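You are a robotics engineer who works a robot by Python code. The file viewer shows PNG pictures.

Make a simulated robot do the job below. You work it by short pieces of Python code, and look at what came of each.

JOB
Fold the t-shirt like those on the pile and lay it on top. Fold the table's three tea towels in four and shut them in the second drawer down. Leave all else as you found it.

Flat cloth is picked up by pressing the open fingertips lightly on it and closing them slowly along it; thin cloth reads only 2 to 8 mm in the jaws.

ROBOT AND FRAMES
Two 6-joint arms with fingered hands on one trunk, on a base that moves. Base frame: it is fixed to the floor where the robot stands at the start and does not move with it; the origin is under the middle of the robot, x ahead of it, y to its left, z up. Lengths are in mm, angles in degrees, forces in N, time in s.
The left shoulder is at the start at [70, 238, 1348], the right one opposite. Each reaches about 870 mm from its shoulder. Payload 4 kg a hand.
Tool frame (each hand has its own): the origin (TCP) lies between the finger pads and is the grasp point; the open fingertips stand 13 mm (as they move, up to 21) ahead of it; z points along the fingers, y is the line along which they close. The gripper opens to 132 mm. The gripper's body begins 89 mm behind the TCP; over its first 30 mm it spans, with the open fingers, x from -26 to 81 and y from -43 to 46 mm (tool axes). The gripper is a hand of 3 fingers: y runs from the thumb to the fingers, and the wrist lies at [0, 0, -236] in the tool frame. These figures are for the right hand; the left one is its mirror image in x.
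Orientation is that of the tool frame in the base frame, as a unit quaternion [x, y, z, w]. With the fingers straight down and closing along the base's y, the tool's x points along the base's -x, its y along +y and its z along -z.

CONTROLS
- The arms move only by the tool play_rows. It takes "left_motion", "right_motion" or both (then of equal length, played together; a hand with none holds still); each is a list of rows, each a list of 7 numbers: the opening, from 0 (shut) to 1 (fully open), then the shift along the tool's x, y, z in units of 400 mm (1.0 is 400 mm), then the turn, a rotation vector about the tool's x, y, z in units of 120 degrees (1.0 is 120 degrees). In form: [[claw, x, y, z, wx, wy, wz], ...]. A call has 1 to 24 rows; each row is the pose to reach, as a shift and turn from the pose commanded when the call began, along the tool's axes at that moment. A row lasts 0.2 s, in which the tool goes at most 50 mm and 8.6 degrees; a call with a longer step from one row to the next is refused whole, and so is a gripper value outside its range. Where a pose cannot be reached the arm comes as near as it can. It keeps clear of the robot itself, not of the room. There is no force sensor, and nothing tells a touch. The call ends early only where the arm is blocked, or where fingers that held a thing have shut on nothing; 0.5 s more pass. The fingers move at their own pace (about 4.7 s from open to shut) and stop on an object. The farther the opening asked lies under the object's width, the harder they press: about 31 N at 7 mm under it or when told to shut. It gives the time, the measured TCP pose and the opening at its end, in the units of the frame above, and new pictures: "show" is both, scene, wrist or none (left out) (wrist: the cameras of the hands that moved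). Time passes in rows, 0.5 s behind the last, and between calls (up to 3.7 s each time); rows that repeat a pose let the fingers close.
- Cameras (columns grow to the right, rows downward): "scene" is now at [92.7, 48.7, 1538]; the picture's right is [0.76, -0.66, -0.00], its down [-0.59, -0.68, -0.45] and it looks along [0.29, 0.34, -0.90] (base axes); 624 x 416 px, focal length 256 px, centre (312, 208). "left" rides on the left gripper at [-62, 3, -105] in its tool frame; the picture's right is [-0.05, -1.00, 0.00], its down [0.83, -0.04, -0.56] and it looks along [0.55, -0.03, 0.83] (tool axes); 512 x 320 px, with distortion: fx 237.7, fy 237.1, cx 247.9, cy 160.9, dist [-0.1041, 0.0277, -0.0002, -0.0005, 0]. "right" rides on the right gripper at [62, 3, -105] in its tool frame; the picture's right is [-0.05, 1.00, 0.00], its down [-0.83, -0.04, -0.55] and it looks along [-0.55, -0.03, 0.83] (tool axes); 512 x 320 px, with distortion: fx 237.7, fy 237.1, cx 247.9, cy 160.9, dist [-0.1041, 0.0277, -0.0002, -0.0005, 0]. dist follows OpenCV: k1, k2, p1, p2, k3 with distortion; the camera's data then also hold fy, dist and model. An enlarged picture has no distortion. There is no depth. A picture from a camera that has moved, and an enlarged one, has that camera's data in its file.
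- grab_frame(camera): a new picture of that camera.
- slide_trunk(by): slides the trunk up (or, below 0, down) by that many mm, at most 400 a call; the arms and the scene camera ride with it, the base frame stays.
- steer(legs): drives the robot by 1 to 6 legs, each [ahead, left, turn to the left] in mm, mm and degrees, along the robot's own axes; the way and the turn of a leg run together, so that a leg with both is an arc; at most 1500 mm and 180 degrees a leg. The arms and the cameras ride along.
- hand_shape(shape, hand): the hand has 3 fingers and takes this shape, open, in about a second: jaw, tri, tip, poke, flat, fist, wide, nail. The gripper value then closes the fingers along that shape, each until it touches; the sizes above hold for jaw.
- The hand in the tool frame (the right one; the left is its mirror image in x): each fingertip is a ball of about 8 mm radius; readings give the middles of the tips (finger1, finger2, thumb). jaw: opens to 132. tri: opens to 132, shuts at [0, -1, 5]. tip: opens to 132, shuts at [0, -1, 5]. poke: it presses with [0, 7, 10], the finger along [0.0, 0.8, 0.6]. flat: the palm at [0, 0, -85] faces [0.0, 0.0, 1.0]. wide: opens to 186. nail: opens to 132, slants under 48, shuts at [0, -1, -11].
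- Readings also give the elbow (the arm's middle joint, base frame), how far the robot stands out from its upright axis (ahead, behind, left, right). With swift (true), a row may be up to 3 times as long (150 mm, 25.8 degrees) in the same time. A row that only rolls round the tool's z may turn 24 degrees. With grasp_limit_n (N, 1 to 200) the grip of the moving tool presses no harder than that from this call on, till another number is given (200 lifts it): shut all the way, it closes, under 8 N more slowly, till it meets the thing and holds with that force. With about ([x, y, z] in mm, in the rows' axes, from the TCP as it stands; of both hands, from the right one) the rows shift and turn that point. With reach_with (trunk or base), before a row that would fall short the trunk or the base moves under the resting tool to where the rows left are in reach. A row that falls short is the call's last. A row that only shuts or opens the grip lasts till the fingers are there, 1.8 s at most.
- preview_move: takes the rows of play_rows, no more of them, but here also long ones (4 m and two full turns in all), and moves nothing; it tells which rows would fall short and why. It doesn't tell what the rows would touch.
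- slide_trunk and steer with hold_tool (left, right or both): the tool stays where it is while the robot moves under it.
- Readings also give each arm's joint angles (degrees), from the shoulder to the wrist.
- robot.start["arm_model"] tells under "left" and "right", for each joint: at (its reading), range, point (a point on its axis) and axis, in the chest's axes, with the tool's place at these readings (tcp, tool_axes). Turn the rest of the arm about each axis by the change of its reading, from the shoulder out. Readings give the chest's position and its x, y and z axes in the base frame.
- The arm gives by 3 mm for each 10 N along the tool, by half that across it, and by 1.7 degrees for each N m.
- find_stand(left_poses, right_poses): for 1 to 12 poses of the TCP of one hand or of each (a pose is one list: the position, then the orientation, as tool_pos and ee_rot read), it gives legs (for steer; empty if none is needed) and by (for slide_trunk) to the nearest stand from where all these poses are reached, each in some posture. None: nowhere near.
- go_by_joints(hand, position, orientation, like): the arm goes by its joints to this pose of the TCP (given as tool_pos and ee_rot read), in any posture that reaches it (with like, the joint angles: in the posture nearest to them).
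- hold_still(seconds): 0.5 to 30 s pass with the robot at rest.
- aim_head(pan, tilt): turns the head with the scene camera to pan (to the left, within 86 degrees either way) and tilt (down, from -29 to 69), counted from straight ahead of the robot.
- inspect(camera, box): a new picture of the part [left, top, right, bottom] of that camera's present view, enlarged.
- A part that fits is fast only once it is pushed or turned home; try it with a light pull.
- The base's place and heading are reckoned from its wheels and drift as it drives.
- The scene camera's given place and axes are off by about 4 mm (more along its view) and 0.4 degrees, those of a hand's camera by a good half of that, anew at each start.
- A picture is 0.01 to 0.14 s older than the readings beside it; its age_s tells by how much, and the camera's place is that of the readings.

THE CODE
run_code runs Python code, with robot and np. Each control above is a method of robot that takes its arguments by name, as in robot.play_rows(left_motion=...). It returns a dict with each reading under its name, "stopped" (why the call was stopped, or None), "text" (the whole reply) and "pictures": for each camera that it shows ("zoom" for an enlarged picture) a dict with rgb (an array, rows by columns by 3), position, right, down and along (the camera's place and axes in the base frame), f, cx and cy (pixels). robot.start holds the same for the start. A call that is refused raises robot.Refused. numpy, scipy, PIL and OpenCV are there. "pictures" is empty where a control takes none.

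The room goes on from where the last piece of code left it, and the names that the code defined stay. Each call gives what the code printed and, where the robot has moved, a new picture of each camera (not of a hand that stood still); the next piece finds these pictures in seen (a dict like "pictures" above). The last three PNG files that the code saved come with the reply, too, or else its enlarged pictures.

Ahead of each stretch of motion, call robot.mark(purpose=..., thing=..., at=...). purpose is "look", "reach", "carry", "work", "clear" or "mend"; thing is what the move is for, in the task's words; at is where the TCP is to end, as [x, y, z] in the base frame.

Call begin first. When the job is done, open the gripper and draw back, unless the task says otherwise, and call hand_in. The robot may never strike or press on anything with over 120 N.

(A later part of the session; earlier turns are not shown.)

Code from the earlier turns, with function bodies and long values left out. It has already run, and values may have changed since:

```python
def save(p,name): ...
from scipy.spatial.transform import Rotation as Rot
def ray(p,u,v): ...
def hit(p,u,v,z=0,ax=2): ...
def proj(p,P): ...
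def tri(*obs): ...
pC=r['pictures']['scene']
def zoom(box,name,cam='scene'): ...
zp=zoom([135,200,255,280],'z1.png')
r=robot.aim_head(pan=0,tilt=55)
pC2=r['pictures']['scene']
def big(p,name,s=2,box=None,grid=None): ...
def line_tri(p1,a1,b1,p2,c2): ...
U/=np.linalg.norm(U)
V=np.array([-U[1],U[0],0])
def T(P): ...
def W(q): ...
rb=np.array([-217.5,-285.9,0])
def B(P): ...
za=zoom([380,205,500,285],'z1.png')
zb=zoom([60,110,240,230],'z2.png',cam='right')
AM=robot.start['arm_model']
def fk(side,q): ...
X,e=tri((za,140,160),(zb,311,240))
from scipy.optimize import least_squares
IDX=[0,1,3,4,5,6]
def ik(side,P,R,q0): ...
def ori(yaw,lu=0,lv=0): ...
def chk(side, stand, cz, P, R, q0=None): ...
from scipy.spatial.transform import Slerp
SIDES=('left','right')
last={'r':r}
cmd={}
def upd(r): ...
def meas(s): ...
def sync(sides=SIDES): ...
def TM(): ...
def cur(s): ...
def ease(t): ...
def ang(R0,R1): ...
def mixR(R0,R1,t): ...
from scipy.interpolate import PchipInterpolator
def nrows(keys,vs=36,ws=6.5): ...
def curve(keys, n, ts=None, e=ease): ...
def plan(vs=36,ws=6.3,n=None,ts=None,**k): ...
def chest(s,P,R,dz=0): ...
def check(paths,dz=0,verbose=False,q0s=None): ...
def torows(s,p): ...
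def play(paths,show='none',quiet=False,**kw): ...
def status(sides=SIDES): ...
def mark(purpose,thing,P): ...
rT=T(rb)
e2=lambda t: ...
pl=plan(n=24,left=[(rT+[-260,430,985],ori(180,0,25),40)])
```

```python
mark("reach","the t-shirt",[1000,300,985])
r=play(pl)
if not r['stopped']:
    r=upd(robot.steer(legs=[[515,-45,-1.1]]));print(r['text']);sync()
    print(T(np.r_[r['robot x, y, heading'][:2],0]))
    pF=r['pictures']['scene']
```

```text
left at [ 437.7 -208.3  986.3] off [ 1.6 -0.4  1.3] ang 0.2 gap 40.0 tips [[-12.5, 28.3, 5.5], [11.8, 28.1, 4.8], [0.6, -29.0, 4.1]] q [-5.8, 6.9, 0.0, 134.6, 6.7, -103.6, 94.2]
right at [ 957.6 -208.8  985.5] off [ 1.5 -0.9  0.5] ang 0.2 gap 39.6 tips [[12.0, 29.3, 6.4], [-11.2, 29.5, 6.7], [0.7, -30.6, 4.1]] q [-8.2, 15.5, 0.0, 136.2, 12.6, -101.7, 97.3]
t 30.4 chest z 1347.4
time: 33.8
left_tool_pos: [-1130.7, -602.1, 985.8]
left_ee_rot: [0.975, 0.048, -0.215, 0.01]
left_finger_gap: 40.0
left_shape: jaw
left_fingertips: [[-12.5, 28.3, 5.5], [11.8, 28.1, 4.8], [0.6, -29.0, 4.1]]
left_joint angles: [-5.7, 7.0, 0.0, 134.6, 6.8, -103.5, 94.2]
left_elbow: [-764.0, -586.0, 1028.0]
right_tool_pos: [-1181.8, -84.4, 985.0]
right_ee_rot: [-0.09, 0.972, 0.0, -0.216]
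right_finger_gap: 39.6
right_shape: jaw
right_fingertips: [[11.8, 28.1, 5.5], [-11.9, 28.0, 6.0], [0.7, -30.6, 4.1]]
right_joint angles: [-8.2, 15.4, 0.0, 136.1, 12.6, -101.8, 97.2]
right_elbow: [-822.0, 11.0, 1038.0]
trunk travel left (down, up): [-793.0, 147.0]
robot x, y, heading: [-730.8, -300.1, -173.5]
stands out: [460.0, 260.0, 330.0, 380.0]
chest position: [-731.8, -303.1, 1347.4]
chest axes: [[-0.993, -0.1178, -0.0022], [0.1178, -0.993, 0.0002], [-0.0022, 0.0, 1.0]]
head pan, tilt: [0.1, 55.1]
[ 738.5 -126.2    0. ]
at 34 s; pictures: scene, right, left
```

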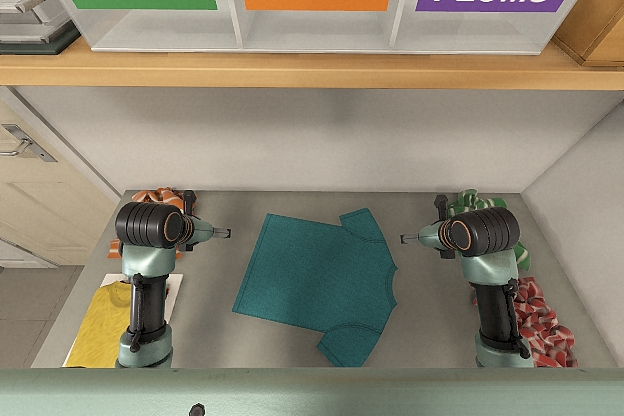

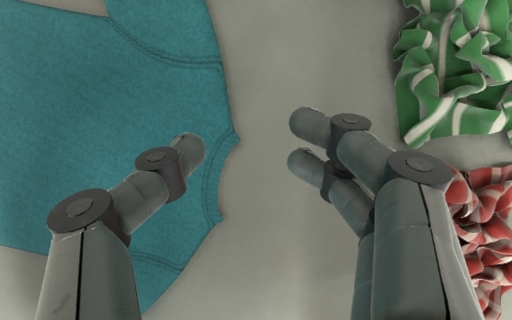

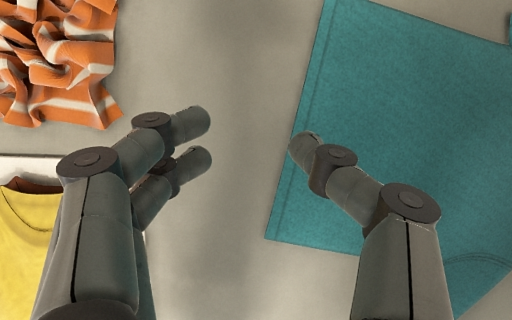

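```python
hL=seen['left'];hR=seen['right']
zs=zoom([215,200,425,372],'z1.png')
zl=zoom([230,190,330,255],'z2.png',cam='left')
zr=zoom([160,110,330,240],'z3.png',cam='right')
```

```text
at 34 s; pictures: z1.png, z2.png, z3.png
```

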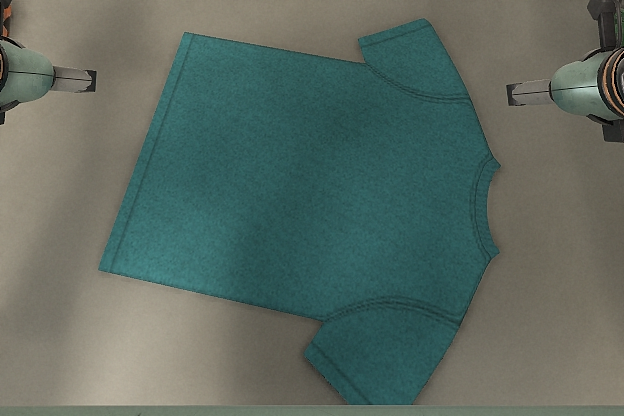

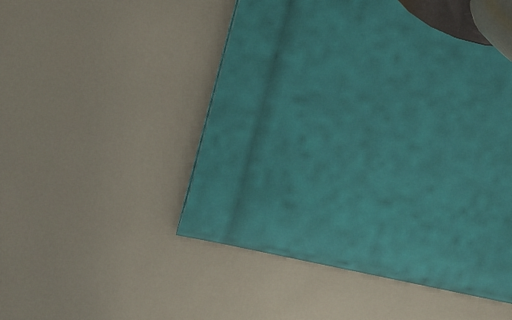

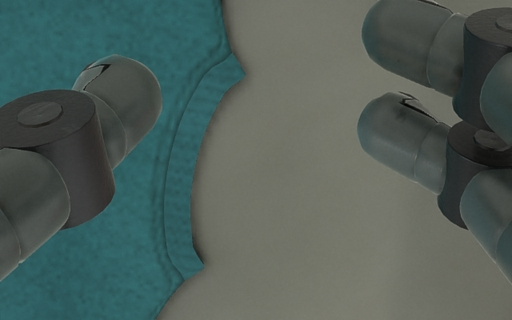

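```python
for obs in [((zs,99,269.5),(zl,176.5,235)),((zs,500,165),(zr,245,75)),((zs,499,253),(zr,203,266))]:
    X,e=tri(*obs);print(T(X),e)
z=760
S={n:T(hit(zs,u,v,z)) for n,(u,v) in dict(hemFar=(184,32),hemNear=(99,269.5),pitFar=(365,63),pitNear=(325,321),cuffFarIn=(358,39),cuffFarOut=(427,18),cuffNearIn=(304,354),shFar=(470,100),shNear=(462,323),neckFar=(500,165),neckNear=(499,253)).items()}
for n in S: print(n,S[n])
print('table back',T(hit(pF,125,190,z)),T(hit(pF,522,192,z)),'left side',T(hit(pF,32,366,z)),'right',T(hit(pF,616,366,z)))
print('shelf',[T(hit(pF,312,88,z)) for z in (1350,1370,1390)])
print(T(line_tri(pC,(66,58),(623,64),pF,(312,88))),T(line_tri(pC,(66,51),(623,56),pF,(312,71))))
```

```text
[513.5 163.7 809.7] [0.23746352850099509, 0.23746352850101143]
[993.8 291.9 805.8] [2.891543710956161, 2.8915437109564306]
[972.6 185.7 806.8] [2.1573866517475278, 2.157386651747536]
hemFar [563.4 520.2 760. ]
hemNear [498.4 174.8 760. ]
pitFar [836.7 467.8 760. ]
pitNear [770.6 120.7 760. ]
cuffFarIn [828.5 510.  760. ]
cuffFarOut [937.5 549.8 760. ]
cuffNearIn [746.3  86.6 760. ]
shFar [982.3 408.2 760. ]
shNear [928.8 120.1 760. ]
neckFar [1007.4  311.8  760. ]
neckNear [985.6 198.6 760. ]
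table back [ -8.  624.8 760. ] [1550.5  629.3  760. ] left side [ -0.2  34.1 760. ] right [1530.8   48.6  760. ]
shelf [array([ 731.3,  339.3, 1350. ]), array([ 731.6,  304.8, 1370. ]), array([ 732. ,  270.3, 1390. ])]
[ 732.2  240.5 1407.3] [ 732.2  240.4 1424. ]
at 34 s; pictures: none, as the robot has not moved
```

```python
ZT=804.
cs=[hit(pC2,u/2,v/2,ZT) for u,v in [(254,425),(1093,441),(360,215),(968,222)]]
print([T(c) for c in cs]); 
BL=hit(pF,125,190,ZT);BR=hit(pF,522,192,ZT);print(T(BL),T(BR),T(hit(pF,32,366,ZT)),T(hit(pF,616,366,ZT)))
dep=(T(cs[2])[1]+T(cs[3])[1]-T(cs[0])[1]-T(cs[1])[1])/2;print('depth',dep,'len',np.linalg.norm(BR-BL))
U=(BR-BL)/np.linalg.norm(BR-BL);V=np.array([-U[1],U[0],0]);O=BL-dep*V;O[2]=0
print(O,U,'robot',T(np.r_[last['r']['robot x, y, heading'][:2],0]))
z=807
S={n:T(hit(zs,u,v,z)) for n,(u,v) in dict(hemFar=(184,32),hemNear=(99,269.5),pitFar=(365,63),pitNear=(325,321),cuffFarIn=(358,39),cuffFarOut=(427,18),cuffNearIn=(304,354),shFar=(470,100),shNear=(462,323),neckFar=(500,165),neckNear=(499,253)).items()}
h0=(S['hemFar']+S['hemNear'])/2;a=(S['neckFar']+S['neckNear'])/2-h0;a/=np.linalg.norm(a);nn=np.array([-a[1],a[0],0]);print(h0,a,np.degrees(np.arctan2(a[1],a[0])))
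for n in S: print(n,S[n],np.array([(S[n]-h0)@a,(S[n]-h0)@nn]))
for zz in (820,830,840):
  pp={n:T(hit(zp,u,v,zz)) for n,(u,v) in dict(FL=(121,314),FR=(381,314),BL=(214,108),BR=(452,110),nL=(280,92),nR=(409,92),fm=(250,325)).items()}
  print(zz,pp,np.linalg.norm(pp['FL']-pp['FR']),np.linalg.norm(pp['BL']-pp['BR']),np.linalg.norm((pp['nL']+pp['nR'])/2-pp['fm']),np.linalg.norm(pp['nL']-pp['nR']))
```

```text
[array([ 35.5, -27.2, 804. ]), array([1486.2,  -30.3,  804. ]), array([ 26.9, 588.5, 804. ]), array([1498. ,  591.4,  804. ])]
[ 33.4 589.8 804. ] [1504.9  594.1  804. ] [ 40.8  32.1 804. ] [1486.3   45.8  804. ]
depth 618.7076065739717 len 1471.4612476063633
[ -750.2 -1009.8     0. ] [-0.1  1.   0. ] robot [703.  -99.4   0. ]
[508.9 354.1 807. ] [ 1.  -0.2  0. ] -11.37620093345278
hemFar [539.9 516.4 807. ] [ -1.6 165.3]
hemNear [477.8 191.7 807. ] [   1.6 -165.3]
pitFar [796.7 466.4 807. ] [260.  166.9]
pitNear [733.6 140.1 807. ] [ 262.5 -165.4]
cuffFarIn [789.1 506.  807. ] [244.8 204.3]
cuffFarOut [891.7 543.2 807. ] [338.  260.9]
cuffNearIn [710.7 108.2 807. ] [ 246.3 -201.3]
shFar [933.5 409.9 807. ] [405.2 138.5]
shNear [882.4 139.1 807. ] [ 408.6 -137. ]
neckFar [956.8 319.2 807. ] [446.   54.2]
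neckNear [936.  212.8 807. ] [446.6 -54.2]
820 {'FL': array([101.8,  68.5, 820. ]), 'FR': array([279.1,  71.2, 820. ]), 'BL': array([ 83.7, 267.3, 820. ]), 'BR': array([273., 268., 820.]), 'nL': array([129.2, 286.2, 820. ]), 'nR': array([232.8, 287.8, 820. ]), 'fm': array([193.3,  60.8, 820. ])} 177.33148171686219 189.36797942317426 226.54358672747884 103.62782849595513
830 {'FL': array([109.2,  61.2, 830. ]), 'FR': array([284.1,  63.9, 830. ]), 'BL': array([ 91.3, 257.3, 830. ]), 'BR': array([278.2, 258.1, 830. ]), 'nL': array([136.3, 276. , 830. ]), 'nR': array([238.5, 277.6, 830. ]), 'fm': array([199.5,  53.6, 830. ])} 174.95470270980076 186.82987488727872 223.50721644564686 102.23890169665273
840 {'FL': array([116.6,  53.9, 840. ]), 'FR': array([289.2,  56.6, 840. ]), 'BL': array([ 99. , 247.4, 840. ]), 'BR': array([283.3, 248.1, 840. ]), 'nL': array([143.3, 265.8, 840. ]), 'nR': array([244.2, 267.4, 840. ]), 'fm': array([205.7,  46.5, 840. ])} 172.57792370273918 184.291770351383 220.47084616381522 100.84997489735025
at 34 s; pictures: none, as the robot has not moved
```

```python
A0=np.degrees(np.arctan2(a[1],a[0]))
def SH(s,t,z): P=h0+s*a+t*nn;return np.array([P[0],P[1],z])
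cd=np.array([np.cos(np.radians(31.3)),np.sin(np.radians(31.3))]);cin=np.array([cd[1],-cd[0]])
G0=38
gR=np.array([338,261])-(9+27.5)*cd+17*cin
gL=np.array([8+27.5,148])
print(gR,SH(*gR,0),SH(*gL,0))
pl=plan(left=[(SH(gL[0],gL[1]-40,900),ori(180+A0,0,10),G0),(SH(*gL,850),ori(180+A0,0,3),G0)],right=[(SH(gR[0],gR[1]-40,900),ori(A0+28,0,10),G0),(SH(*gR,850),ori(A0+31.3,0,3),G0)],vs=28)
if check(pl) and check({'left':[(SH(*gL,817),ori(180+A0,0,3),G0)],'right':[(SH(*gR,817),ori(A0+31.3,0,3),G0)]}):
    mark("reach","the t-shirt's far hem corner and sleeve",SH(*gR,820))
    r=play(pl)
```

```text
[315.6 227.5] [863.2 514.8   0. ] [572.9 492.2   0. ]
left n 10 err 0.0@1 step 31 3.0 min [  -3.  -18.   59.  -17. -105.   77.] max [ 33.  -0. 131.   1. -89.  88.]
right n 10 err 0.0@2 step 34 3.3 min [  -4.  -14.   53.  -14. -106.   74.] max [ 37.   5. 133.   4. -88.  89.]
left n 1 err 0.0@0 step 0 0.0 min [ 34. -12.  51. -10. -83.  86.] max [ 34. -12.  51. -10. -83.  86.]
right n 1 err 0.0@0 step 0 0.0 min [ 39.  -7.  45.  -6. -81.  76.] max [ 39.  -7.  45.  -6. -81.  76.]
left at [491.5 362.6 972.7] off [ -81.4 -129.6  122.7] ang 19.7 gap 39.6 tips [[-12.5, 28.3, 5.5], [11.8, 28.1, 4.8], [0.6, -29.0, 4.1]] q [1.2, -10.4, 0.0, 125.3, -9.4, -104.9, 80.1]
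right at [904.7 378.5 968.6] off [  41.5 -136.3  118.6] ang 20.5 gap 38.8 tips [[11.8, 28.1, 5.5], [-11.9, 28.0, 6.0], [-0.5, -27.6, 4.0]] q [4.0, -9.8, 0.0, 121.5, -9.9, -105.1, 76.6]
t 35.0 chest z 1347.4
at 35 s; pictures: scene, right, left
```

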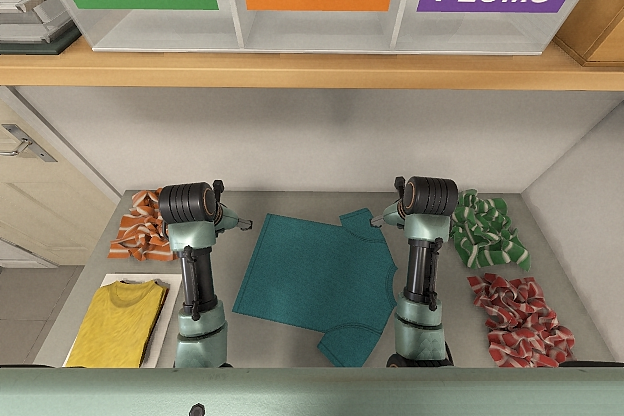

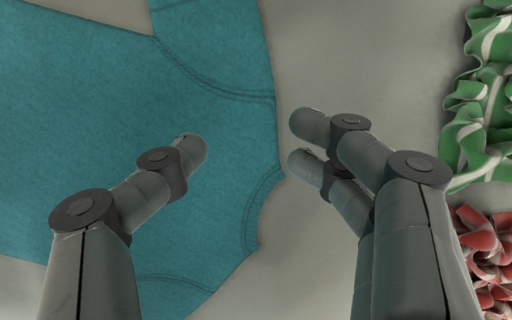

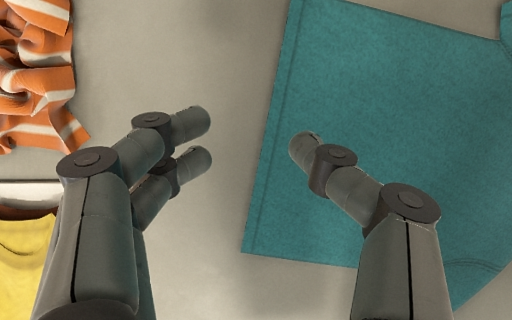

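```python
print(r['text']); print([k for k in r.keys()])
for s in SIDES: print([p[0] for p in pl[s]])
```

```text
time: 35.0
left_tool_pos: [-1165.9, -562.4, 972.7]
left_ee_rot: [0.983, 0.024, -0.183, 0.012]
left_finger_gap: 39.6
left_shape: jaw
left_fingertips: [[-12.5, 28.3, 5.5], [11.8, 28.1, 4.8], [0.6, -29.0, 4.1]]
left_joint angles: [1.2, -10.4, 0.0, 125.3, -9.4, -104.9, 80.1]
left_elbow: [-812.9, -494.0, 1033.0]
left hand out of reach, approached as far as the arm can: row 3 (row 3: the arm would meet the robot's body; short by 18.0 mm and 2.0 degrees)
right_tool_pos: [-1228.4, -153.6, 968.6]
right_ee_rot: [-0.127, 0.977, 0.003, -0.173]
right_finger_gap: 38.8
right_shape: jaw
right_fingertips: [[11.8, 28.1, 5.5], [-11.9, 28.0, 6.0], [-0.5, -27.6, 4.0]]
right_joint angles: [4.0, -9.8, 0.0, 121.5, -9.9, -105.1, 76.6]
right_elbow: [-872.0, -134.9, 1035.0]
left joints allow a turn about the tool's z of: [250.0, -90.0]
right joints allow a turn about the tool's z of: [90.0, -250.0]
trunk travel left (down, up): [-793.0, 147.0]
robot x, y, heading: [-730.9, -300.1, -173.5]
stands out: [520.0, 260.0, 300.0, 300.0]
chest position: [-730.7, -303.5, 1347.4]
chest axes: [[-0.993, -0.1178, -0.0013], [0.1178, -0.993, -0.0001], [-0.0013, -0.0003, 1.0]]
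head pan, tilt: [0.1, 55.1]
['stopped', 'text', 'time', 'left_tool_pos', 'left_ee_rot', 'left_finger_gap', 'left_shape', 'left_fingertips', 'left_joint angles', 'left_elbow', 'left hand out of reach, approached as far as the arm can', 'right_tool_pos', 'right_ee_rot', 'right_finger_gap', 'right_shape', 'right_fingertips', 'right_joint angles', 'right_elbow', "left joints allow a turn about the tool's z of", "right joints allow a turn about the tool's z of", 'trunk travel left (down, up)', 'robot x, y, heading', 'stands out', 'chest position', 'chest axes', 'head pan, tilt', 'pictures']
[array([463.6, 342.7, 981.9]), array([483.6, 357.3, 975.2]), array([505.2, 374.7, 965.1]), array([525.9, 393.8, 951.8]), array([543.6, 413.8, 935.8]), array([556.7, 433.5, 918.3]), array([564.8, 452.2, 900.7]), array([569.5, 468.8, 882.2]), array([572.2, 482.3, 863.9]), array([572.9, 492.2, 850. ])]
[array([950.6, 338.5, 982.2]), array([928.7, 357.4, 976.6]), array([905.9, 379.4, 967.4]), array([885.3, 403.1, 954.6]), array([869.3, 427.2, 938.8]), array([859.3, 450.4, 921.2]), array([855.4, 471.8, 903.3]), array([856.1, 490.2, 884.6]), array([859.2, 504.6, 865.1]), array([863.2, 514.8, 850. ])]
at 35 s; pictures: none, as the robot has not moved
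```

```python
def short(r): return [k+': '+str(v) for k,v in r.items() if 'out of reach' in k or 'short' in k]
def preview(paths,verbose=True):
    n=len(next(iter(paths.values())));idx=np.unique(np.round(np.linspace(0,n-1,min(n,24))).astype(int))
    rows={s+'_motion':torows(s,[p[i] for i in idx]) for s,p in paths.items()}
    r=robot.preview_move(**rows)
    if verbose: print('preview:',r['text'])
    return r
def play(paths,show='none',quiet=False,**kw):
    n=len(next(iter(paths.values())));i=0
    while i<n:
        left=n-i;m=int(np.ceil(left/np.ceil(left/24)))
        while True:
            rows={s+'_motion':torows(s,p[i:i+m]) for s,p in paths.items()}
            if max(np.abs(np.array(v)[:,4:]).max() for v in rows.values())<=1.4 or m==1: break
            m-=1
        r=upd(robot.play_rows(**rows,show=show if i+m>=n else 'none',**kw))
        for s,p in paths.items():
            P,R,g=p[i+m-1];cmd[s]=(W(P),TM()@R,g)
        i+=m
        if r['stopped'] or short(r):
            print('STOPPED',r['stopped'],short(r),'chunk end',i);status(paths.keys());sync(paths.keys());r['bad']=True;return r
    r['bad']=False
    if not quiet: status(paths.keys())
    return r
sync()
pl=plan(left=[(np.array([515,450,920]),ori(180+A0,0,12),G0),(SH(*gL,850),ori(180+A0,0,3),G0)],right=[(np.array([890,460,920]),ori(A0+26,0,12),G0),(SH(*gR,850),ori(A0+31.3,0,3),G0)],vs=26)
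check(pl);pv=preview(pl);print(pv.keys())
```

```text
left n 8 err 0.0@1 step 29 3.6 min [   5.  -13.   58.  -11. -105.   78.] max [ 33.  -9. 120.  -8. -89.  85.]
right n 8 err 0.0@2 step 28 3.3 min [   7.   -9.   52.   -9. -105.   75.] max [ 38.  -8. 117.  -6. -87.  77.]
preview: every row is in reach
left fingertips at the last pose, as now bent (base frame): [[-1319.0, -523.0, 845.0], [-1295.0, -525.0, 844.0], [-1302.0, -467.0, 845.0]]
right fingertips at the last pose, as now bent (base frame): [[-1383.0, -190.0, 845.0], [-1361.0, -180.0, 844.0], [-1347.0, -236.0, 845.0]]
dict_keys(['stopped', 'text', 'every row is in reach', 'left fingertips at the last pose, as now bent (base frame)', 'right fingertips at the last pose, as now bent (base frame)', 'pictures'])
at 35 s; pictures: scene
```

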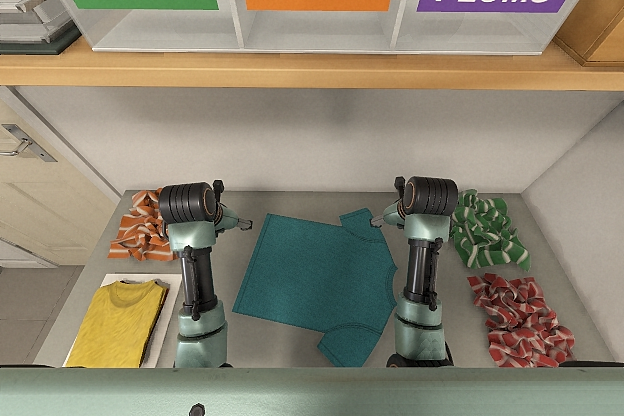

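```python
def q2pose(s,q):
    p,R,_=fk(s,q);r=last['r'];A=np.array(r['chest axes']);c=np.array(r['chest position'])
    return T(c+A.T@p),TM().T@A.T@R,40
for q1,q4 in [(-50,125),(-30,125),(-10,115),(10,100),(25,80),(45,50)]:
    q=np.array(last['r']['left_joint angles']);q[0]=q1;q[3]=q4;q[5]=-70
    p=[]
    for q2 in range(0,-24,-2):
        q[1]=q2;p.append(q2pose('left',q))
    try:
        pv=preview({'left':p},False);print(q1,q4,pv['text'][:420])
    except Exception as e: print(q1,e)
```

```text
-50 125 left hand would fall short: row 7, 8, 9, 10, 11, 12 (row 7: the arm would meet the robot's body; short by 6.0 mm and 1.0 degrees; no clear posture reaches the last pose from here; it does with the base -71.0 mm ahead and -71.0 to the left; it does with the tool turned by [15.0, 3.0, -1.0] degrees about the base axes; with reach_with the robot looks for a place from which the rows are in reach)
left fingertips at the 
-30 125 left hand would fall short: row 6, 7, 8, 9, 10, 11, 12 (row 6: the arm would meet the robot's body; short by 5.0 mm and 1.0 degrees; no clear posture reaches the last pose from here; it does with the base -71.0 mm ahead and -71.0 to the left; it does with the tool turned by [13.0, 3.0, -6.0] degrees about the base axes; with reach_with the robot looks for a place from which the rows are in reach)
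left fingertips at t
-10 115 left hand would fall short: row 7, 8, 9, 10, 11, 12 (row 7: the arm would meet the robot's body; short by 13.0 mm and 2.0 degrees; no clear posture reaches the last pose from here; it does with the base -71.0 mm ahead and -71.0 to the left; it does with the tool turned by [12.0, 2.0, -9.0] degrees about the base axes; with reach_with the robot looks for a place from which the rows are in reach)
left fingertips at the
10 100 left hand would fall short: row 7, 8, 9, 10, 11, 12 (row 7: the arm would meet the robot's body; short by 18.0 mm and 2.0 degrees; the last pose is in reach with the trunk moved by -700.0 mm; with reach_with the robot looks for a place from which the rows are in reach)
left fingertips at the last pose, as now bent (base frame): [[-1337.0, -487.0, 962.0], [-1319.0, -486.0, 946.0], [-1326.0, -430.0, 961.0]]
25 80 left hand would fall short: row 8, 9, 10, 11, 12 (row 8: the arm would meet the robot's body; short by 24.0 mm and 2.0 degrees; the last pose is in reach with the trunk moved by -400.0 mm; with reach_with the robot looks for a place from which the rows are in reach)
left fingertips at the last pose, as now bent (base frame): [[-1404.0, -441.0, 962.0], [-1385.0, -442.0, 947.0], [-1386.0, -386.0, 961.0]]
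45 50 left hand would fall short: row 11, 12 (row 11: the arm would meet the robot's body; short by 28.0 mm and 2.0 degrees; the last pose is in reach with the trunk moved by 100.0 mm; with reach_with the robot looks for a place from which the rows are in reach)
left fingertips at the last pose, as now bent (base frame): [[-1452.0, -394.0, 959.0], [-1431.0, -399.0, 948.0], [-1425.0, -342.0, 956.0]]
at 35 s; pictures: scene
```

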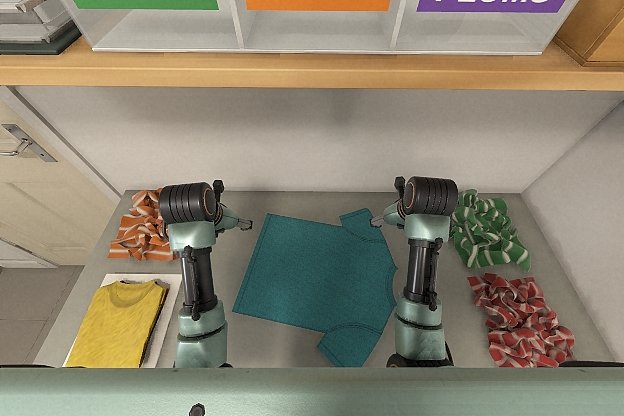

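```python
def q2min(q1): return np.interp(q1,[-60,10,25,45],[-9,-9.5,-12,-17.5])
def check(paths,dz=0,verbose=False,q0s=None):
    ok=True;global lastq
    lastq={}
    for s,p in paths.items():
        q=np.array(last['r'][s+'_joint angles']) if q0s is None else q0s[s];qs=[];es=[]
        for P,R,g in p:
            q,e=ik(s,*chest(s,P,R,dz),q);qs.append(q);es.append(e)
        qs=np.array(qs);es=np.array(es);mg=qs[:,1]-q2min(qs[:,0]);lastq[s]=qs[-1]
        st=max([np.linalg.norm(np.array(b[0])-a[0]) for a,b in zip(p,p[1:])]+[0]);sa=max([ang(a[1],b[1]) for a,b in zip(p,p[1:])]+[0])
        print(s,'n',len(p),'err %.1f@%d'%(es.max(),es.argmax()),'body %.1f@%d'%(mg.min(),mg.argmin()),'step %.0f %.1f'%(st,sa),'min',qs.min(0)[IDX].round(),'max',qs.max(0)[IDX].round())
        ok&=es.max()<1 and mg.min()>-0.5 and st<49.5 and sa<8.5
    return ok
r=play(pl)
```

```text
left at [573.6 492.7 850.1] off [0.7 0.6 0.1] ang 0.3 gap 38.4 tips [[-11.9, 27.0, 5.0], [12.2, 26.2, 5.0], [0.5, -27.6, 3.1]] q [32.7, -13.1, 0.0, 59.6, -11.4, -89.5, 85.1]
right at [863.5 515.  849.5] off [ 0.4  0.1 -0.5] ang 0.1 gap 38.0 tips [[11.8, 28.1, 5.5], [-11.9, 28.0, 6.0], [-0.5, -27.6, 4.0]] q [36.8, -7.7, 0.0, 54.0, -6.3, -87.8, 74.8]
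t 37.2 chest z 1347.4
at 37 s; pictures: scene, right, left
```

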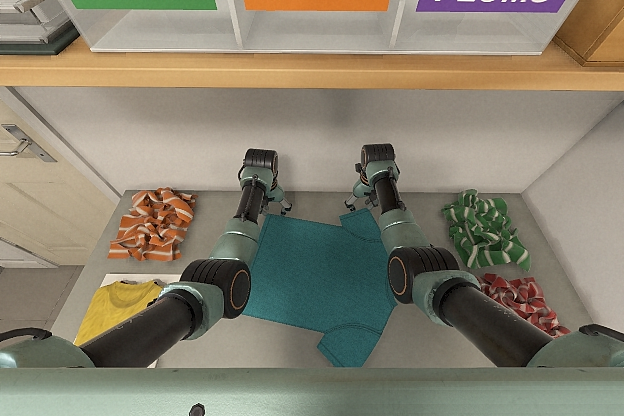

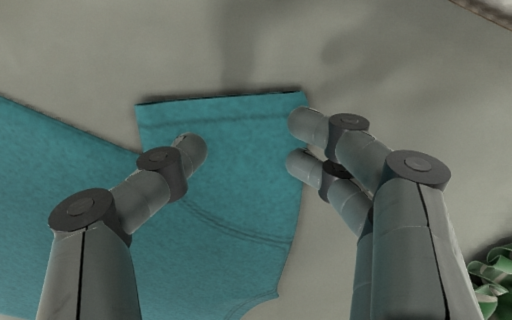

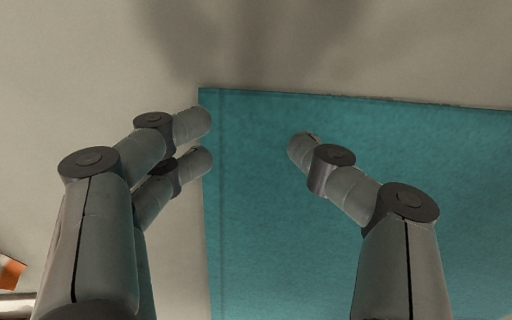

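```python
hL2=seen['left'];hR2=seen['right']
for obs in [((zs,184,32),(hL2,198,88)),((zs,427,18),(hR2,304,91)),((zs,358,39),(hR2,136,104)),((hR,239.5,140),(hR2,279,295))]:
    X,e=tri(*obs);print(T(X),e)
for z in (804,807,810):
    print(z,T(hit(hL2,198,88,z)),T(hit(hL2,500,108,z)),T(hit(hR2,304,91,z)),T(hit(hR2,136,104,z)))
def tips(s):
    P,R=meas(s);return np.array([T(P+R@np.array(t)) for t in last['r'][s+'_fingertips']])
print(tips('left'),tips('right'))
zl=zoom([150,60,350,185],'z2.png',cam='left')
zr=zoom([120,60,340,200],'z3.png',cam='right')
```

```text
[542.  517.1 805.3] [2.3643339974991435, 2.3643339974990605]
[892.3 543.3 807. ] [0.5681519401325789, 0.5681519401325961]
[789.8 505.  807.9] [0.8962852156518823, 0.8962852156519049]
[961.6 317.1 807.3] [0.9921649097174556, 0.99216490971745]
804 [544.1 516.8 804. ] [754.4 476.6 804. ] [893.8 542.8 804. ] [789.3 503.1 804. ]
807 [544.8 517.4 807. ] [751.1 477.9 807. ] [892.9 543.4 807. ] [790.4 504.3 807. ]
810 [545.6 518.  810. ] [747.8 479.3 810. ] [891.9 543.9 810. ] [791.4 505.6 810. ]
[[549.4 509.9 846.1]
 [545.5 486.1 844.8]
 [600.6 487.1 846.6]] [[885.9 535.9 845.1]
 [893.9 513.7 843.4]
 [837.8 505.3 845. ]]
at 37 s; pictures: z2.png, z3.png
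```

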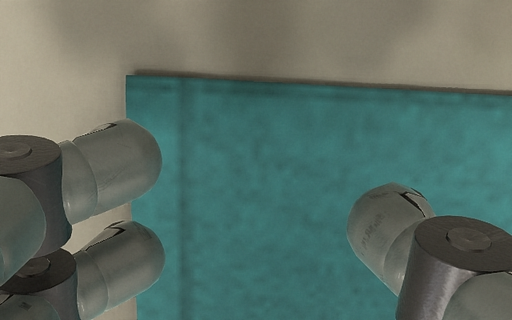

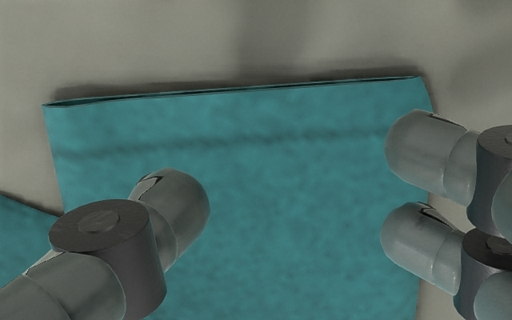

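```python
gL=np.array([39.,149.])
RL=ori(180+A0,0,1);RR=ori(A0+31.3,0,1)
pl=plan(n=5,left=[(SH(*gL,817.5),RL,G0)],right=[(SH(*gR,817.5),RR,G0)])
if check(pl): r=play(pl)
print(tips('left'),tips('right'))
```

```text
left n 5 err 0.0@1 body 1.6@0 step 8 0.5 min [ 33. -13.  48. -11. -89.  85.] max [ 36. -12.  58. -10. -84.  87.]
right n 5 err 0.0@0 body 7.8@0 step 8 0.5 min [ 38.  -8.  41.  -6. -87.  75.] max [ 41.  -7.  52.  -6. -81.  76.]
left at [576.7 493.1 816.7] off [ 0.3  0.6 -0.8] ang 0.2 gap 38.4 tips [[-11.9, 27.0, 5.0], [12.2, 26.2, 5.0], [0.5, -27.6, 3.1]] q [36.0, -12.1, 0.0, 48.3, -9.8, -83.7, 86.5]
right at [864.  515.3 816.5] off [ 0.8  0.5 -1. ] ang 0.2 gap 39.2 tips [[12.1, 27.6, 4.7], [-12.5, 27.7, 5.3], [-0.5, -27.6, 4.0]] q [40.6, -7.0, 0.0, 41.6, -5.5, -81.2, 75.7]
t 39.4 chest z 1347.4
[[552.6 510.1 812. ]
 [548.7 486.3 811.5]
 [603.7 487.2 813.6]] [[885.8 536.2 812.2]
 [894.3 513.1 811.1]
 [838.2 505.5 812.3]]
at 39 s; pictures: scene, right, left
```

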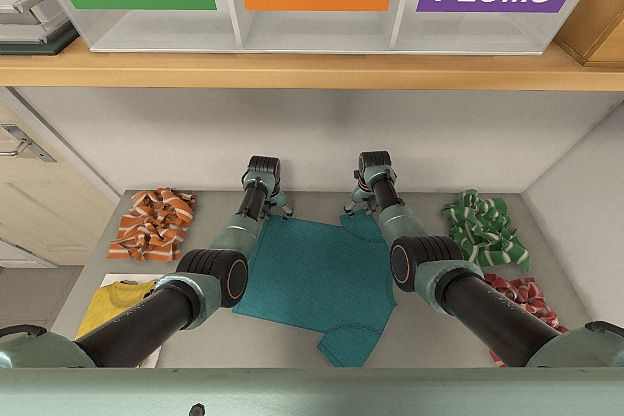

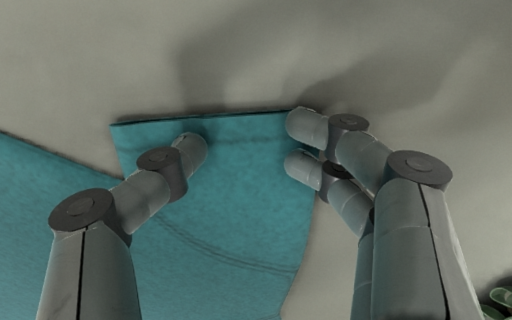

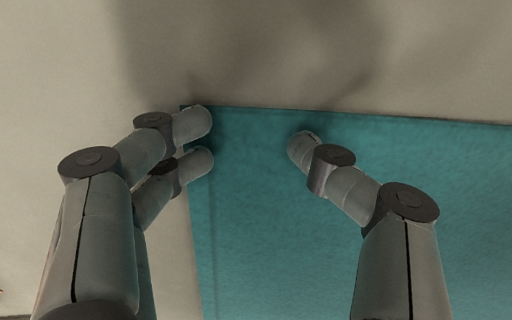

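```python
zl=zoom([160,80,340,195],'z2.png',cam='left')
zr=zoom([160,80,340,195],'z3.png',cam='right')
for obs in [((zs,184,32),(seen['left'],180,105)),((hL2,198,88),(seen['left'],180,105)),((hR2,136,104),(seen['right'],110,125))]:
    X,e=tri(*obs);print(T(X),e)
```

```text
[542.1 517.  804.9] [2.6069617848499416, 2.606961784849945]
[543.9 516.4 802.8] [0.22605312963262886, 0.22605312963293772]
[793.8 508.2 816.2] [0.15904326171313957, 0.1590432617130356]
at 39 s; pictures: z2.png, z3.png
```

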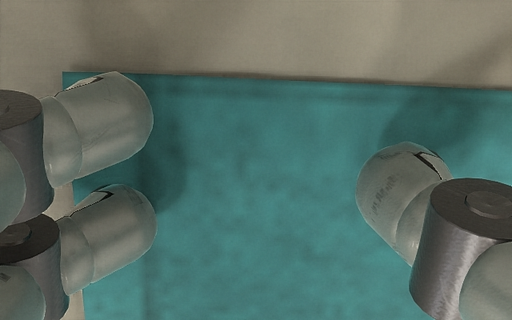

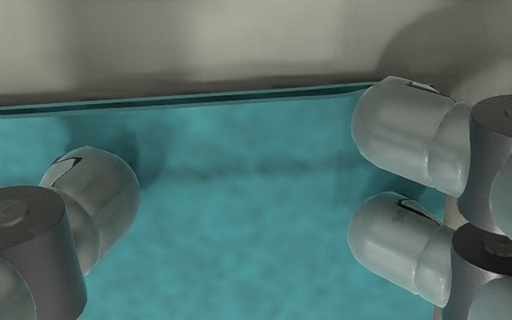

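```python
pl=plan(n=2,left=[(SH(*gL,813.5),RL,G0)],right=[(SH(*gR,814),RR,G0)])
r=play(pl)
print(tips('left'),tips('right'))
zl=zoom([160,80,340,195],'z2.png',cam='left')
zr=zoom([160,80,340,195],'z3.png',cam='right')
```

```text
left at [576.5 493.2 815.5] off [-0.   0.8  2. ] ang 0.3 gap 38.4 tips [[-11.9, 27.0, 5.0], [12.2, 26.2, 5.0], [0.5, -27.6, 3.1]] q [36.6, -12.1, 0.0, 47.0, -9.9, -83.0, 86.8]
right at [863.9 515.5 816. ] off [0.7 0.7 2. ] ang 0.4 gap 37.6 tips [[12.1, 27.6, 4.7], [-12.5, 27.7, 5.3], [-0.9, -27.9, 3.8]] q [41.0, -7.0, 0.0, 40.7, -5.5, -80.5, 75.7]
t 40.3 chest z 1347.6
[[552.3 510.3 810.8]
 [548.4 486.5 810.3]
 [603.4 487.4 812.3]] [[885.8 536.4 811.8]
 [894.2 513.3 810.6]
 [838.  505.3 812. ]]
at 40 s; pictures: scene, z2.png, z3.png
```

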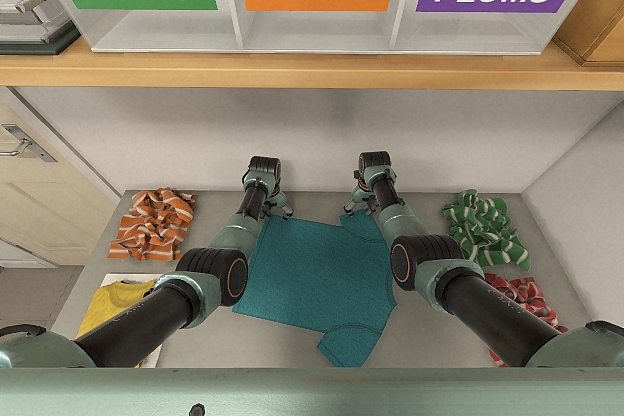

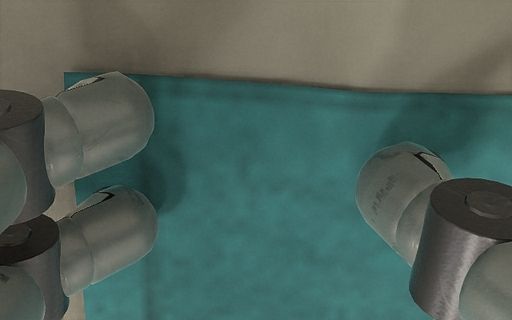

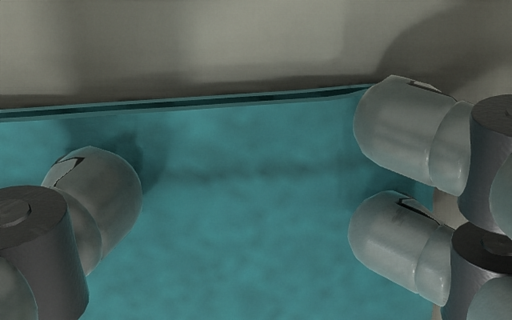

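```python
def closing(s,n=8,keep=-1,hold=2,dz=0.,gend=4):
    # keep=-1: the thumb stays, +1: the fingers stay, 0: both move
    P,R,g=cur(s);y=R[:,1].copy();y[2]=0;out=[]
    for i in range(1,n+1):
        gi=g*(1-i/n);out.append((P+keep*y*(g-max(gi,gend))/2+np.array([0,0,dz*i/n]),R,gi))
    return out+[out[-1]]*hold
mark("work","the t-shirt's far side",SH(300,-33,830))
r=play({'left':closing('left',dz=0.5),'right':closing('right',dz=0.5)})
zl=zoom([160,70,340,195],'z2.png',cam='left')
zr=zoom([160,70,340,195],'z3.png',cam='right')
```

```text
left at [593.4 489.3 813.5] off [ 0.3  0.2 -0.5] ang 0.2 gap 0.0 tips [[-11.9, 0.7, 2.7], [11.4, -3.9, 0.0], [-0.6, 3.2, -2.3]] q [36.1, -13.8, 0.0, 47.1, -11.1, -82.8, 87.9]
right at [847.7 509.4 813.8] off [ 0.5  0.3 -0.7] ang 0.2 gap 0.0 tips [[12.1, -0.4, 2.1], [-12.8, 1.2, 1.2], [0.6, 0.8, -0.8]] q [39.7, -8.7, 0.0, 42.4, -6.9, -81.2, 76.8]
t 43.0 chest z 1347.4
at 43 s; pictures: scene, right, left, z2.png, z3.png
```

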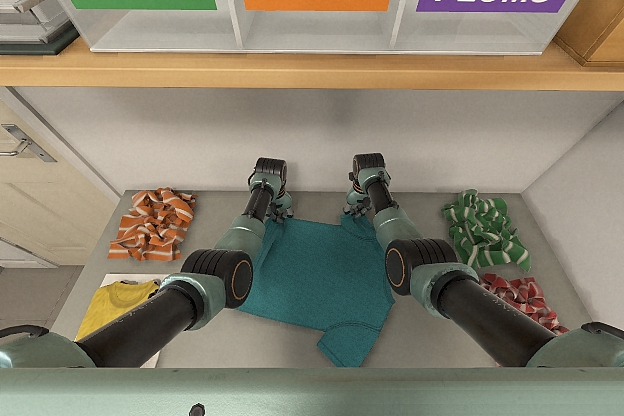

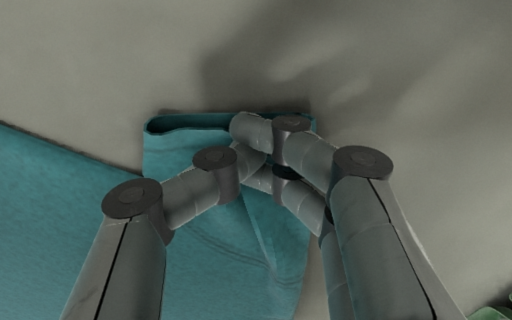

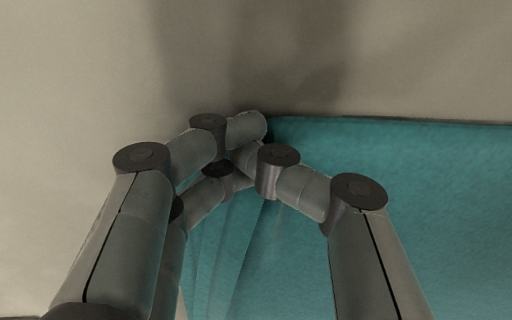

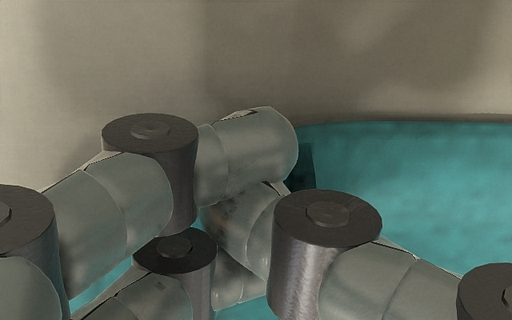

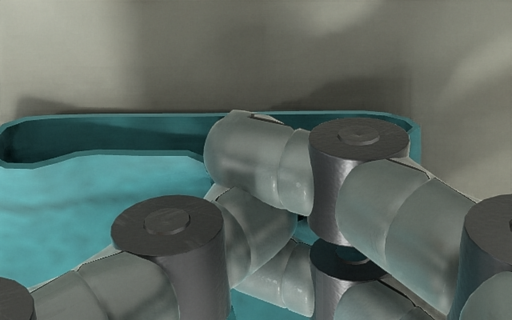

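```python
PL,_,_=cur('left');PR,_,_=cur('right')
pl=plan(n=4,left=[(PL-6*nn+[0,0,28],ori(180+A0,3,5),0)],right=[(PR-8*nn+[0,0,34],ori(A0+27,-3,5),0)])
if check(pl): r=play(pl)
zsc=zoom([225,170,405,290],'z1.png')
```

```text
left n 4 err 0.0@1 body -1.0@3 step 9 1.5 min [ 29. -14.  50. -11. -88.  85.] max [ 35. -14.  63. -10. -84.  87.]
right n 4 err 0.0@2 body 4.9@3 step 10 2.0 min [ 32.  -9.  47.  -7. -88.  77.] max [ 38.  -9.  61.  -5. -83.  79.]
at 43 s; pictures: z1.png
```

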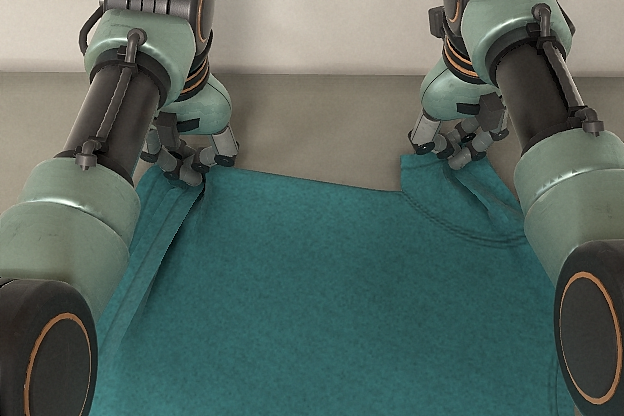

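```python
pl=plan(n=4,left=[(PL-6*nn+[0,0,28],ori(180+A0,8,5),0)],right=[(PR-8*nn+[0,0,34],ori(A0+27,-3,5),0)])
if check(pl): r=play(pl)
zsc=zoom([225,170,405,290],'z1.png')
```

```text
left n 4 err 0.0@1 body 1.0@1 step 9 2.7 min [ 29. -13.  51. -10. -88.  83.] max [ 34. -12.  64.  -3. -84.  87.]
right n 4 err 0.0@2 body 4.9@3 step 10 2.0 min [ 32.  -9.  47.  -7. -88.  77.] max [ 38.  -9.  61.  -5. -83.  79.]
STOPPED stopped in row 4 (left hand): the held thing left the tool; the commanded pose is now the measured one [] chunk end 4
left at [592.7 483.4 841.7] off [ 0.7  0.2 -0.3] ang 0.3 gap 0.0 tips [[-12.4, 0.7, 1.6], [11.4, -3.9, 0.0], [-0.4, 2.8, -0.7]] q [28.6, -11.9, 0.0, 64.5, -2.7, -87.7, 83.7]
right at [846.2 501.  847.7] off [ 0.5 -0.2 -0.8] ang 0.3 gap 0.0 tips [[11.4, -1.9, 2.4], [-11.6, 0.5, 2.1], [-0.3, 1.2, -0.2]] q [31.7, -8.9, 0.0, 61.7, -5.1, -88.4, 78.8]
t 44.7 chest z 1347.4
at 45 s; pictures: scene, right, left, z1.png
```

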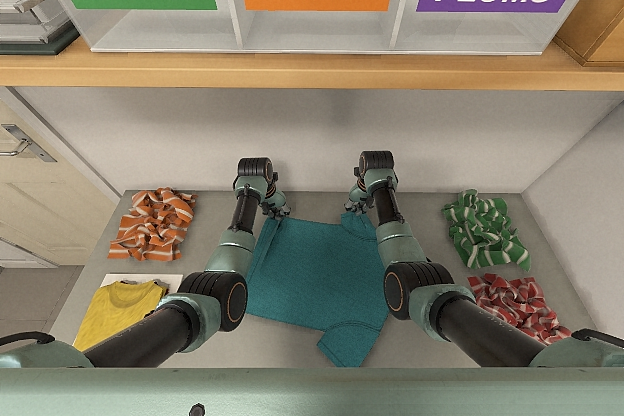

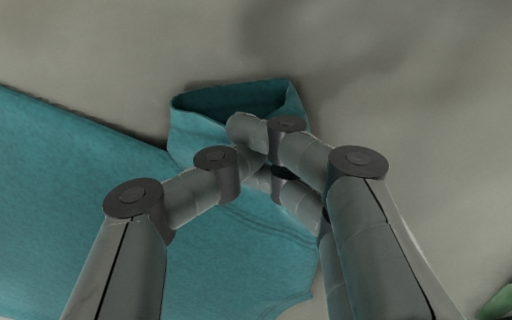

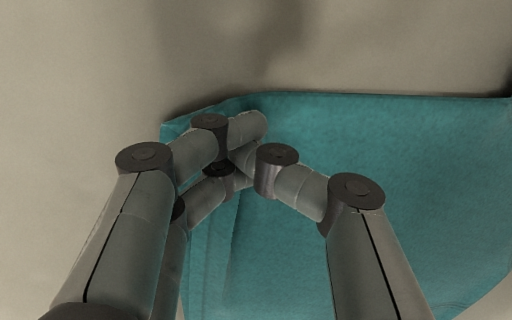

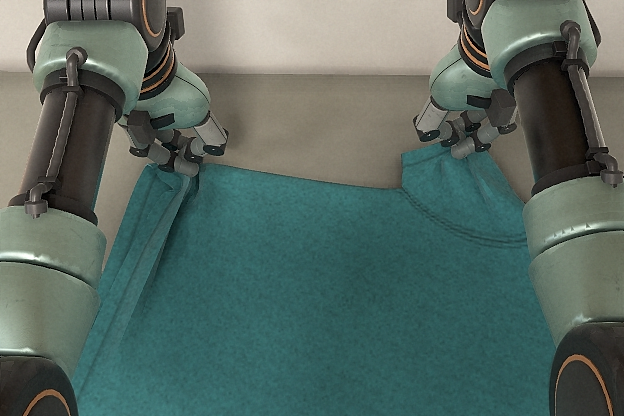

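```python
zl=zoom([140,70,340,215],'z2.png',cam='left')
zr=zoom([150,60,350,205],'z3.png',cam='right')
z1=zoom([250,185,310,235],'z1.png')
print(T(tri((zsc,150,165),(seen['left'],160,124))[0]))
print(tips('left'),tips('right'))
print(r['text'])
```

```text
[546.2 495.9 812.2]
[[594.5 495.8 841.4]
 [594.3 471.5 840.9]
 [589.9 484.3 842.1]] [[841.1 511.6 846.5]
 [849.7 490.2 844.5]
 [847.4 501.  847.8]]
time: 44.7
left_tool_pos: [-1297.4, -475.5, 841.7]
left_ee_rot: [0.996, -0.041, -0.054, -0.064]
left_finger_gap: 0.0
left_shape: jaw
left_fingertips: [[-12.4, 0.7, 1.6], [11.4, -3.9, 0.0], [-0.4, 2.8, -0.7]]
left_joint angles: [28.6, -11.9, 0.0, 64.5, -2.7, -87.7, 83.7]
left_elbow: [-953.0, -503.0, 1087.0]
right_tool_pos: [-1343.5, -225.6, 847.7]
right_ee_rot: [-0.193, 0.98, -0.021, -0.045]
right_finger_gap: 0.0
right_shape: jaw
right_fingertips: [[11.4, -1.9, 2.4], [-11.6, 0.5, 2.1], [-0.3, 1.2, -0.2]]
right_joint angles: [31.7, -8.9, 0.0, 61.7, -5.1, -88.4, 78.8]
right_elbow: [-1011.0, -147.0, 1094.0]
left joints allow a turn about the tool's z of: [250.0, -80.0]
right joints allow a turn about the tool's z of: [90.0, -250.0]
trunk travel left (down, up): [-793.0, 147.0]
robot x, y, heading: [-730.9, -300.1, -173.5]
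stands out: [680.0, 260.0, 300.0, 300.0]
chest position: [-732.9, -303.4, 1347.4]
chest axes: [[-0.993, -0.1178, -0.003], [0.1178, -0.993, 0.0001], [-0.003, -0.0003, 1.0]]
head pan, tilt: [0.1, 55.1]
stopped in row 4 (left hand): the held thing left the tool; the commanded pose is now the measured one
at 45 s; pictures: z2.png, z3.png, z1.png
```

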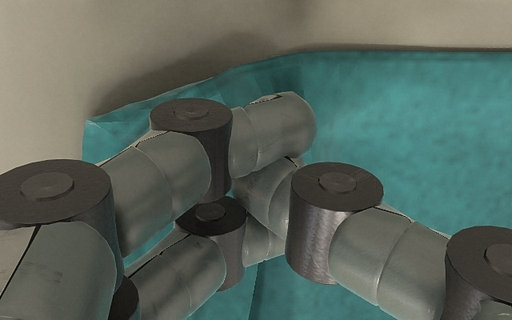

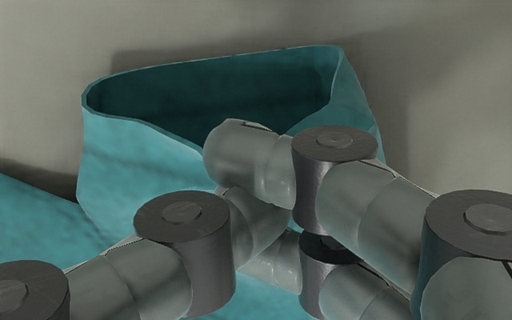

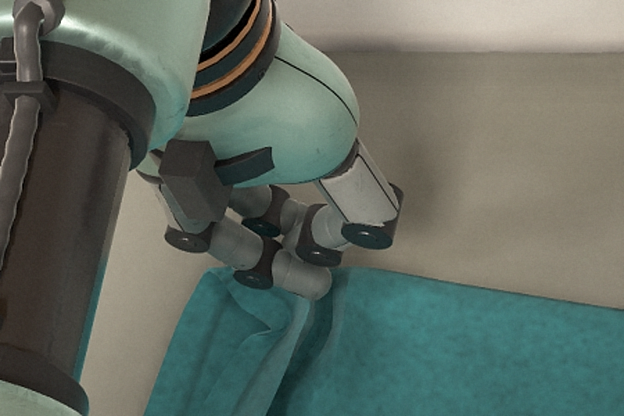

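```python
for uv in [(300,52),(400,48),(500,50)]:
    print(uv,T(line_tri(z1,(350,267),(620,310),zl,uv)))
print(T(tri((z1,210,270),(zl,85,121))[0]))
print(proj(z1,[W(t) for t in tips('left')]))
zq=zoom([335,190,385,230],'z3.png')
zq2=zoom([200,150,300,215],'z2.png',cam='left')
```

```text
(300, 52) [608.4 502.  804.3]
(400, 48) [638.6 497.5 802.7]
(500, 50) [669.8 491.5 803.3]
[545.5 496.  812.7]
[[323.1 232.2]
 [318.1 284.5]
 [309.1 255.4]]
at 45 s; pictures: z3.png, z2.png
```

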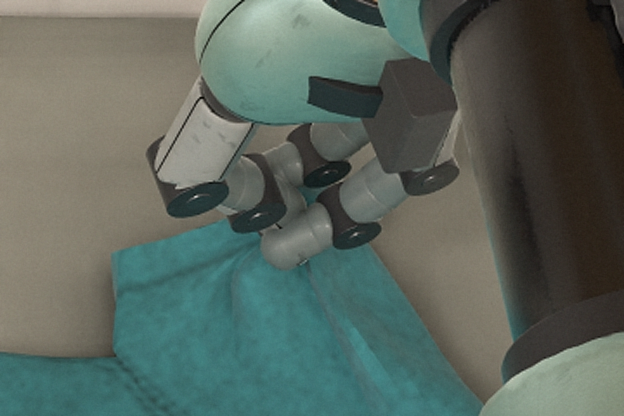

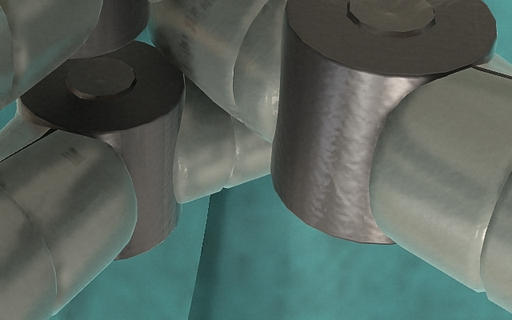

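```python
cmd['left']=(cmd['left'][0],cmd['left'][1],0.);cmd['right']=(cmd['right'][0],cmd['right'][1],0.)
print((np.array([546,496,807])-h0)@a,(np.array([546,496,807])-h0)@nn)
G1=56
gL=np.array([18+36.5,139.])
RL=ori(180+A0,1.0,0.5)
mark("mend","the t-shirt's far hem corner",SH(*gL,814))
pl={'left':curve([cur('left'),(SH(*gL,838),RL,G1)],11,e=lambda t:t)+curve([(SH(*gL,838),RL,G1),(SH(*gL,813),RL,G1)],4)}
if check(pl): r=play(pl)
print(tips('left'))
zl=zoom([140,70,360,215],'z2.png',cam='left')
```

```text
8.400041191087913 146.46626629384235
left n 15 err 0.0@13 body 0.2@10 step 7 0.8 min [ 29. -14.  51. -11. -90.  84.] max [ 34. -12.  64.  -3. -85.  87.]
left at [589.6 479.9 815.5] off [-0.1  0.4  2.5] ang 0.5 gap 55.6 tips [[-12.1, 35.1, 5.2], [12.5, 36.1, 5.7], [-0.8, -36.4, 3.7]] q [33.4, -13.6, 0.0, 51.8, -10.6, -84.9, 86.9]
t 48.1 chest z 1347.5
[[557.6 498.6 810.1]
 [551.9 474.7 809.2]
 [625.6 473.8 812.2]]
at 48 s; pictures: scene, left, z2.png
```

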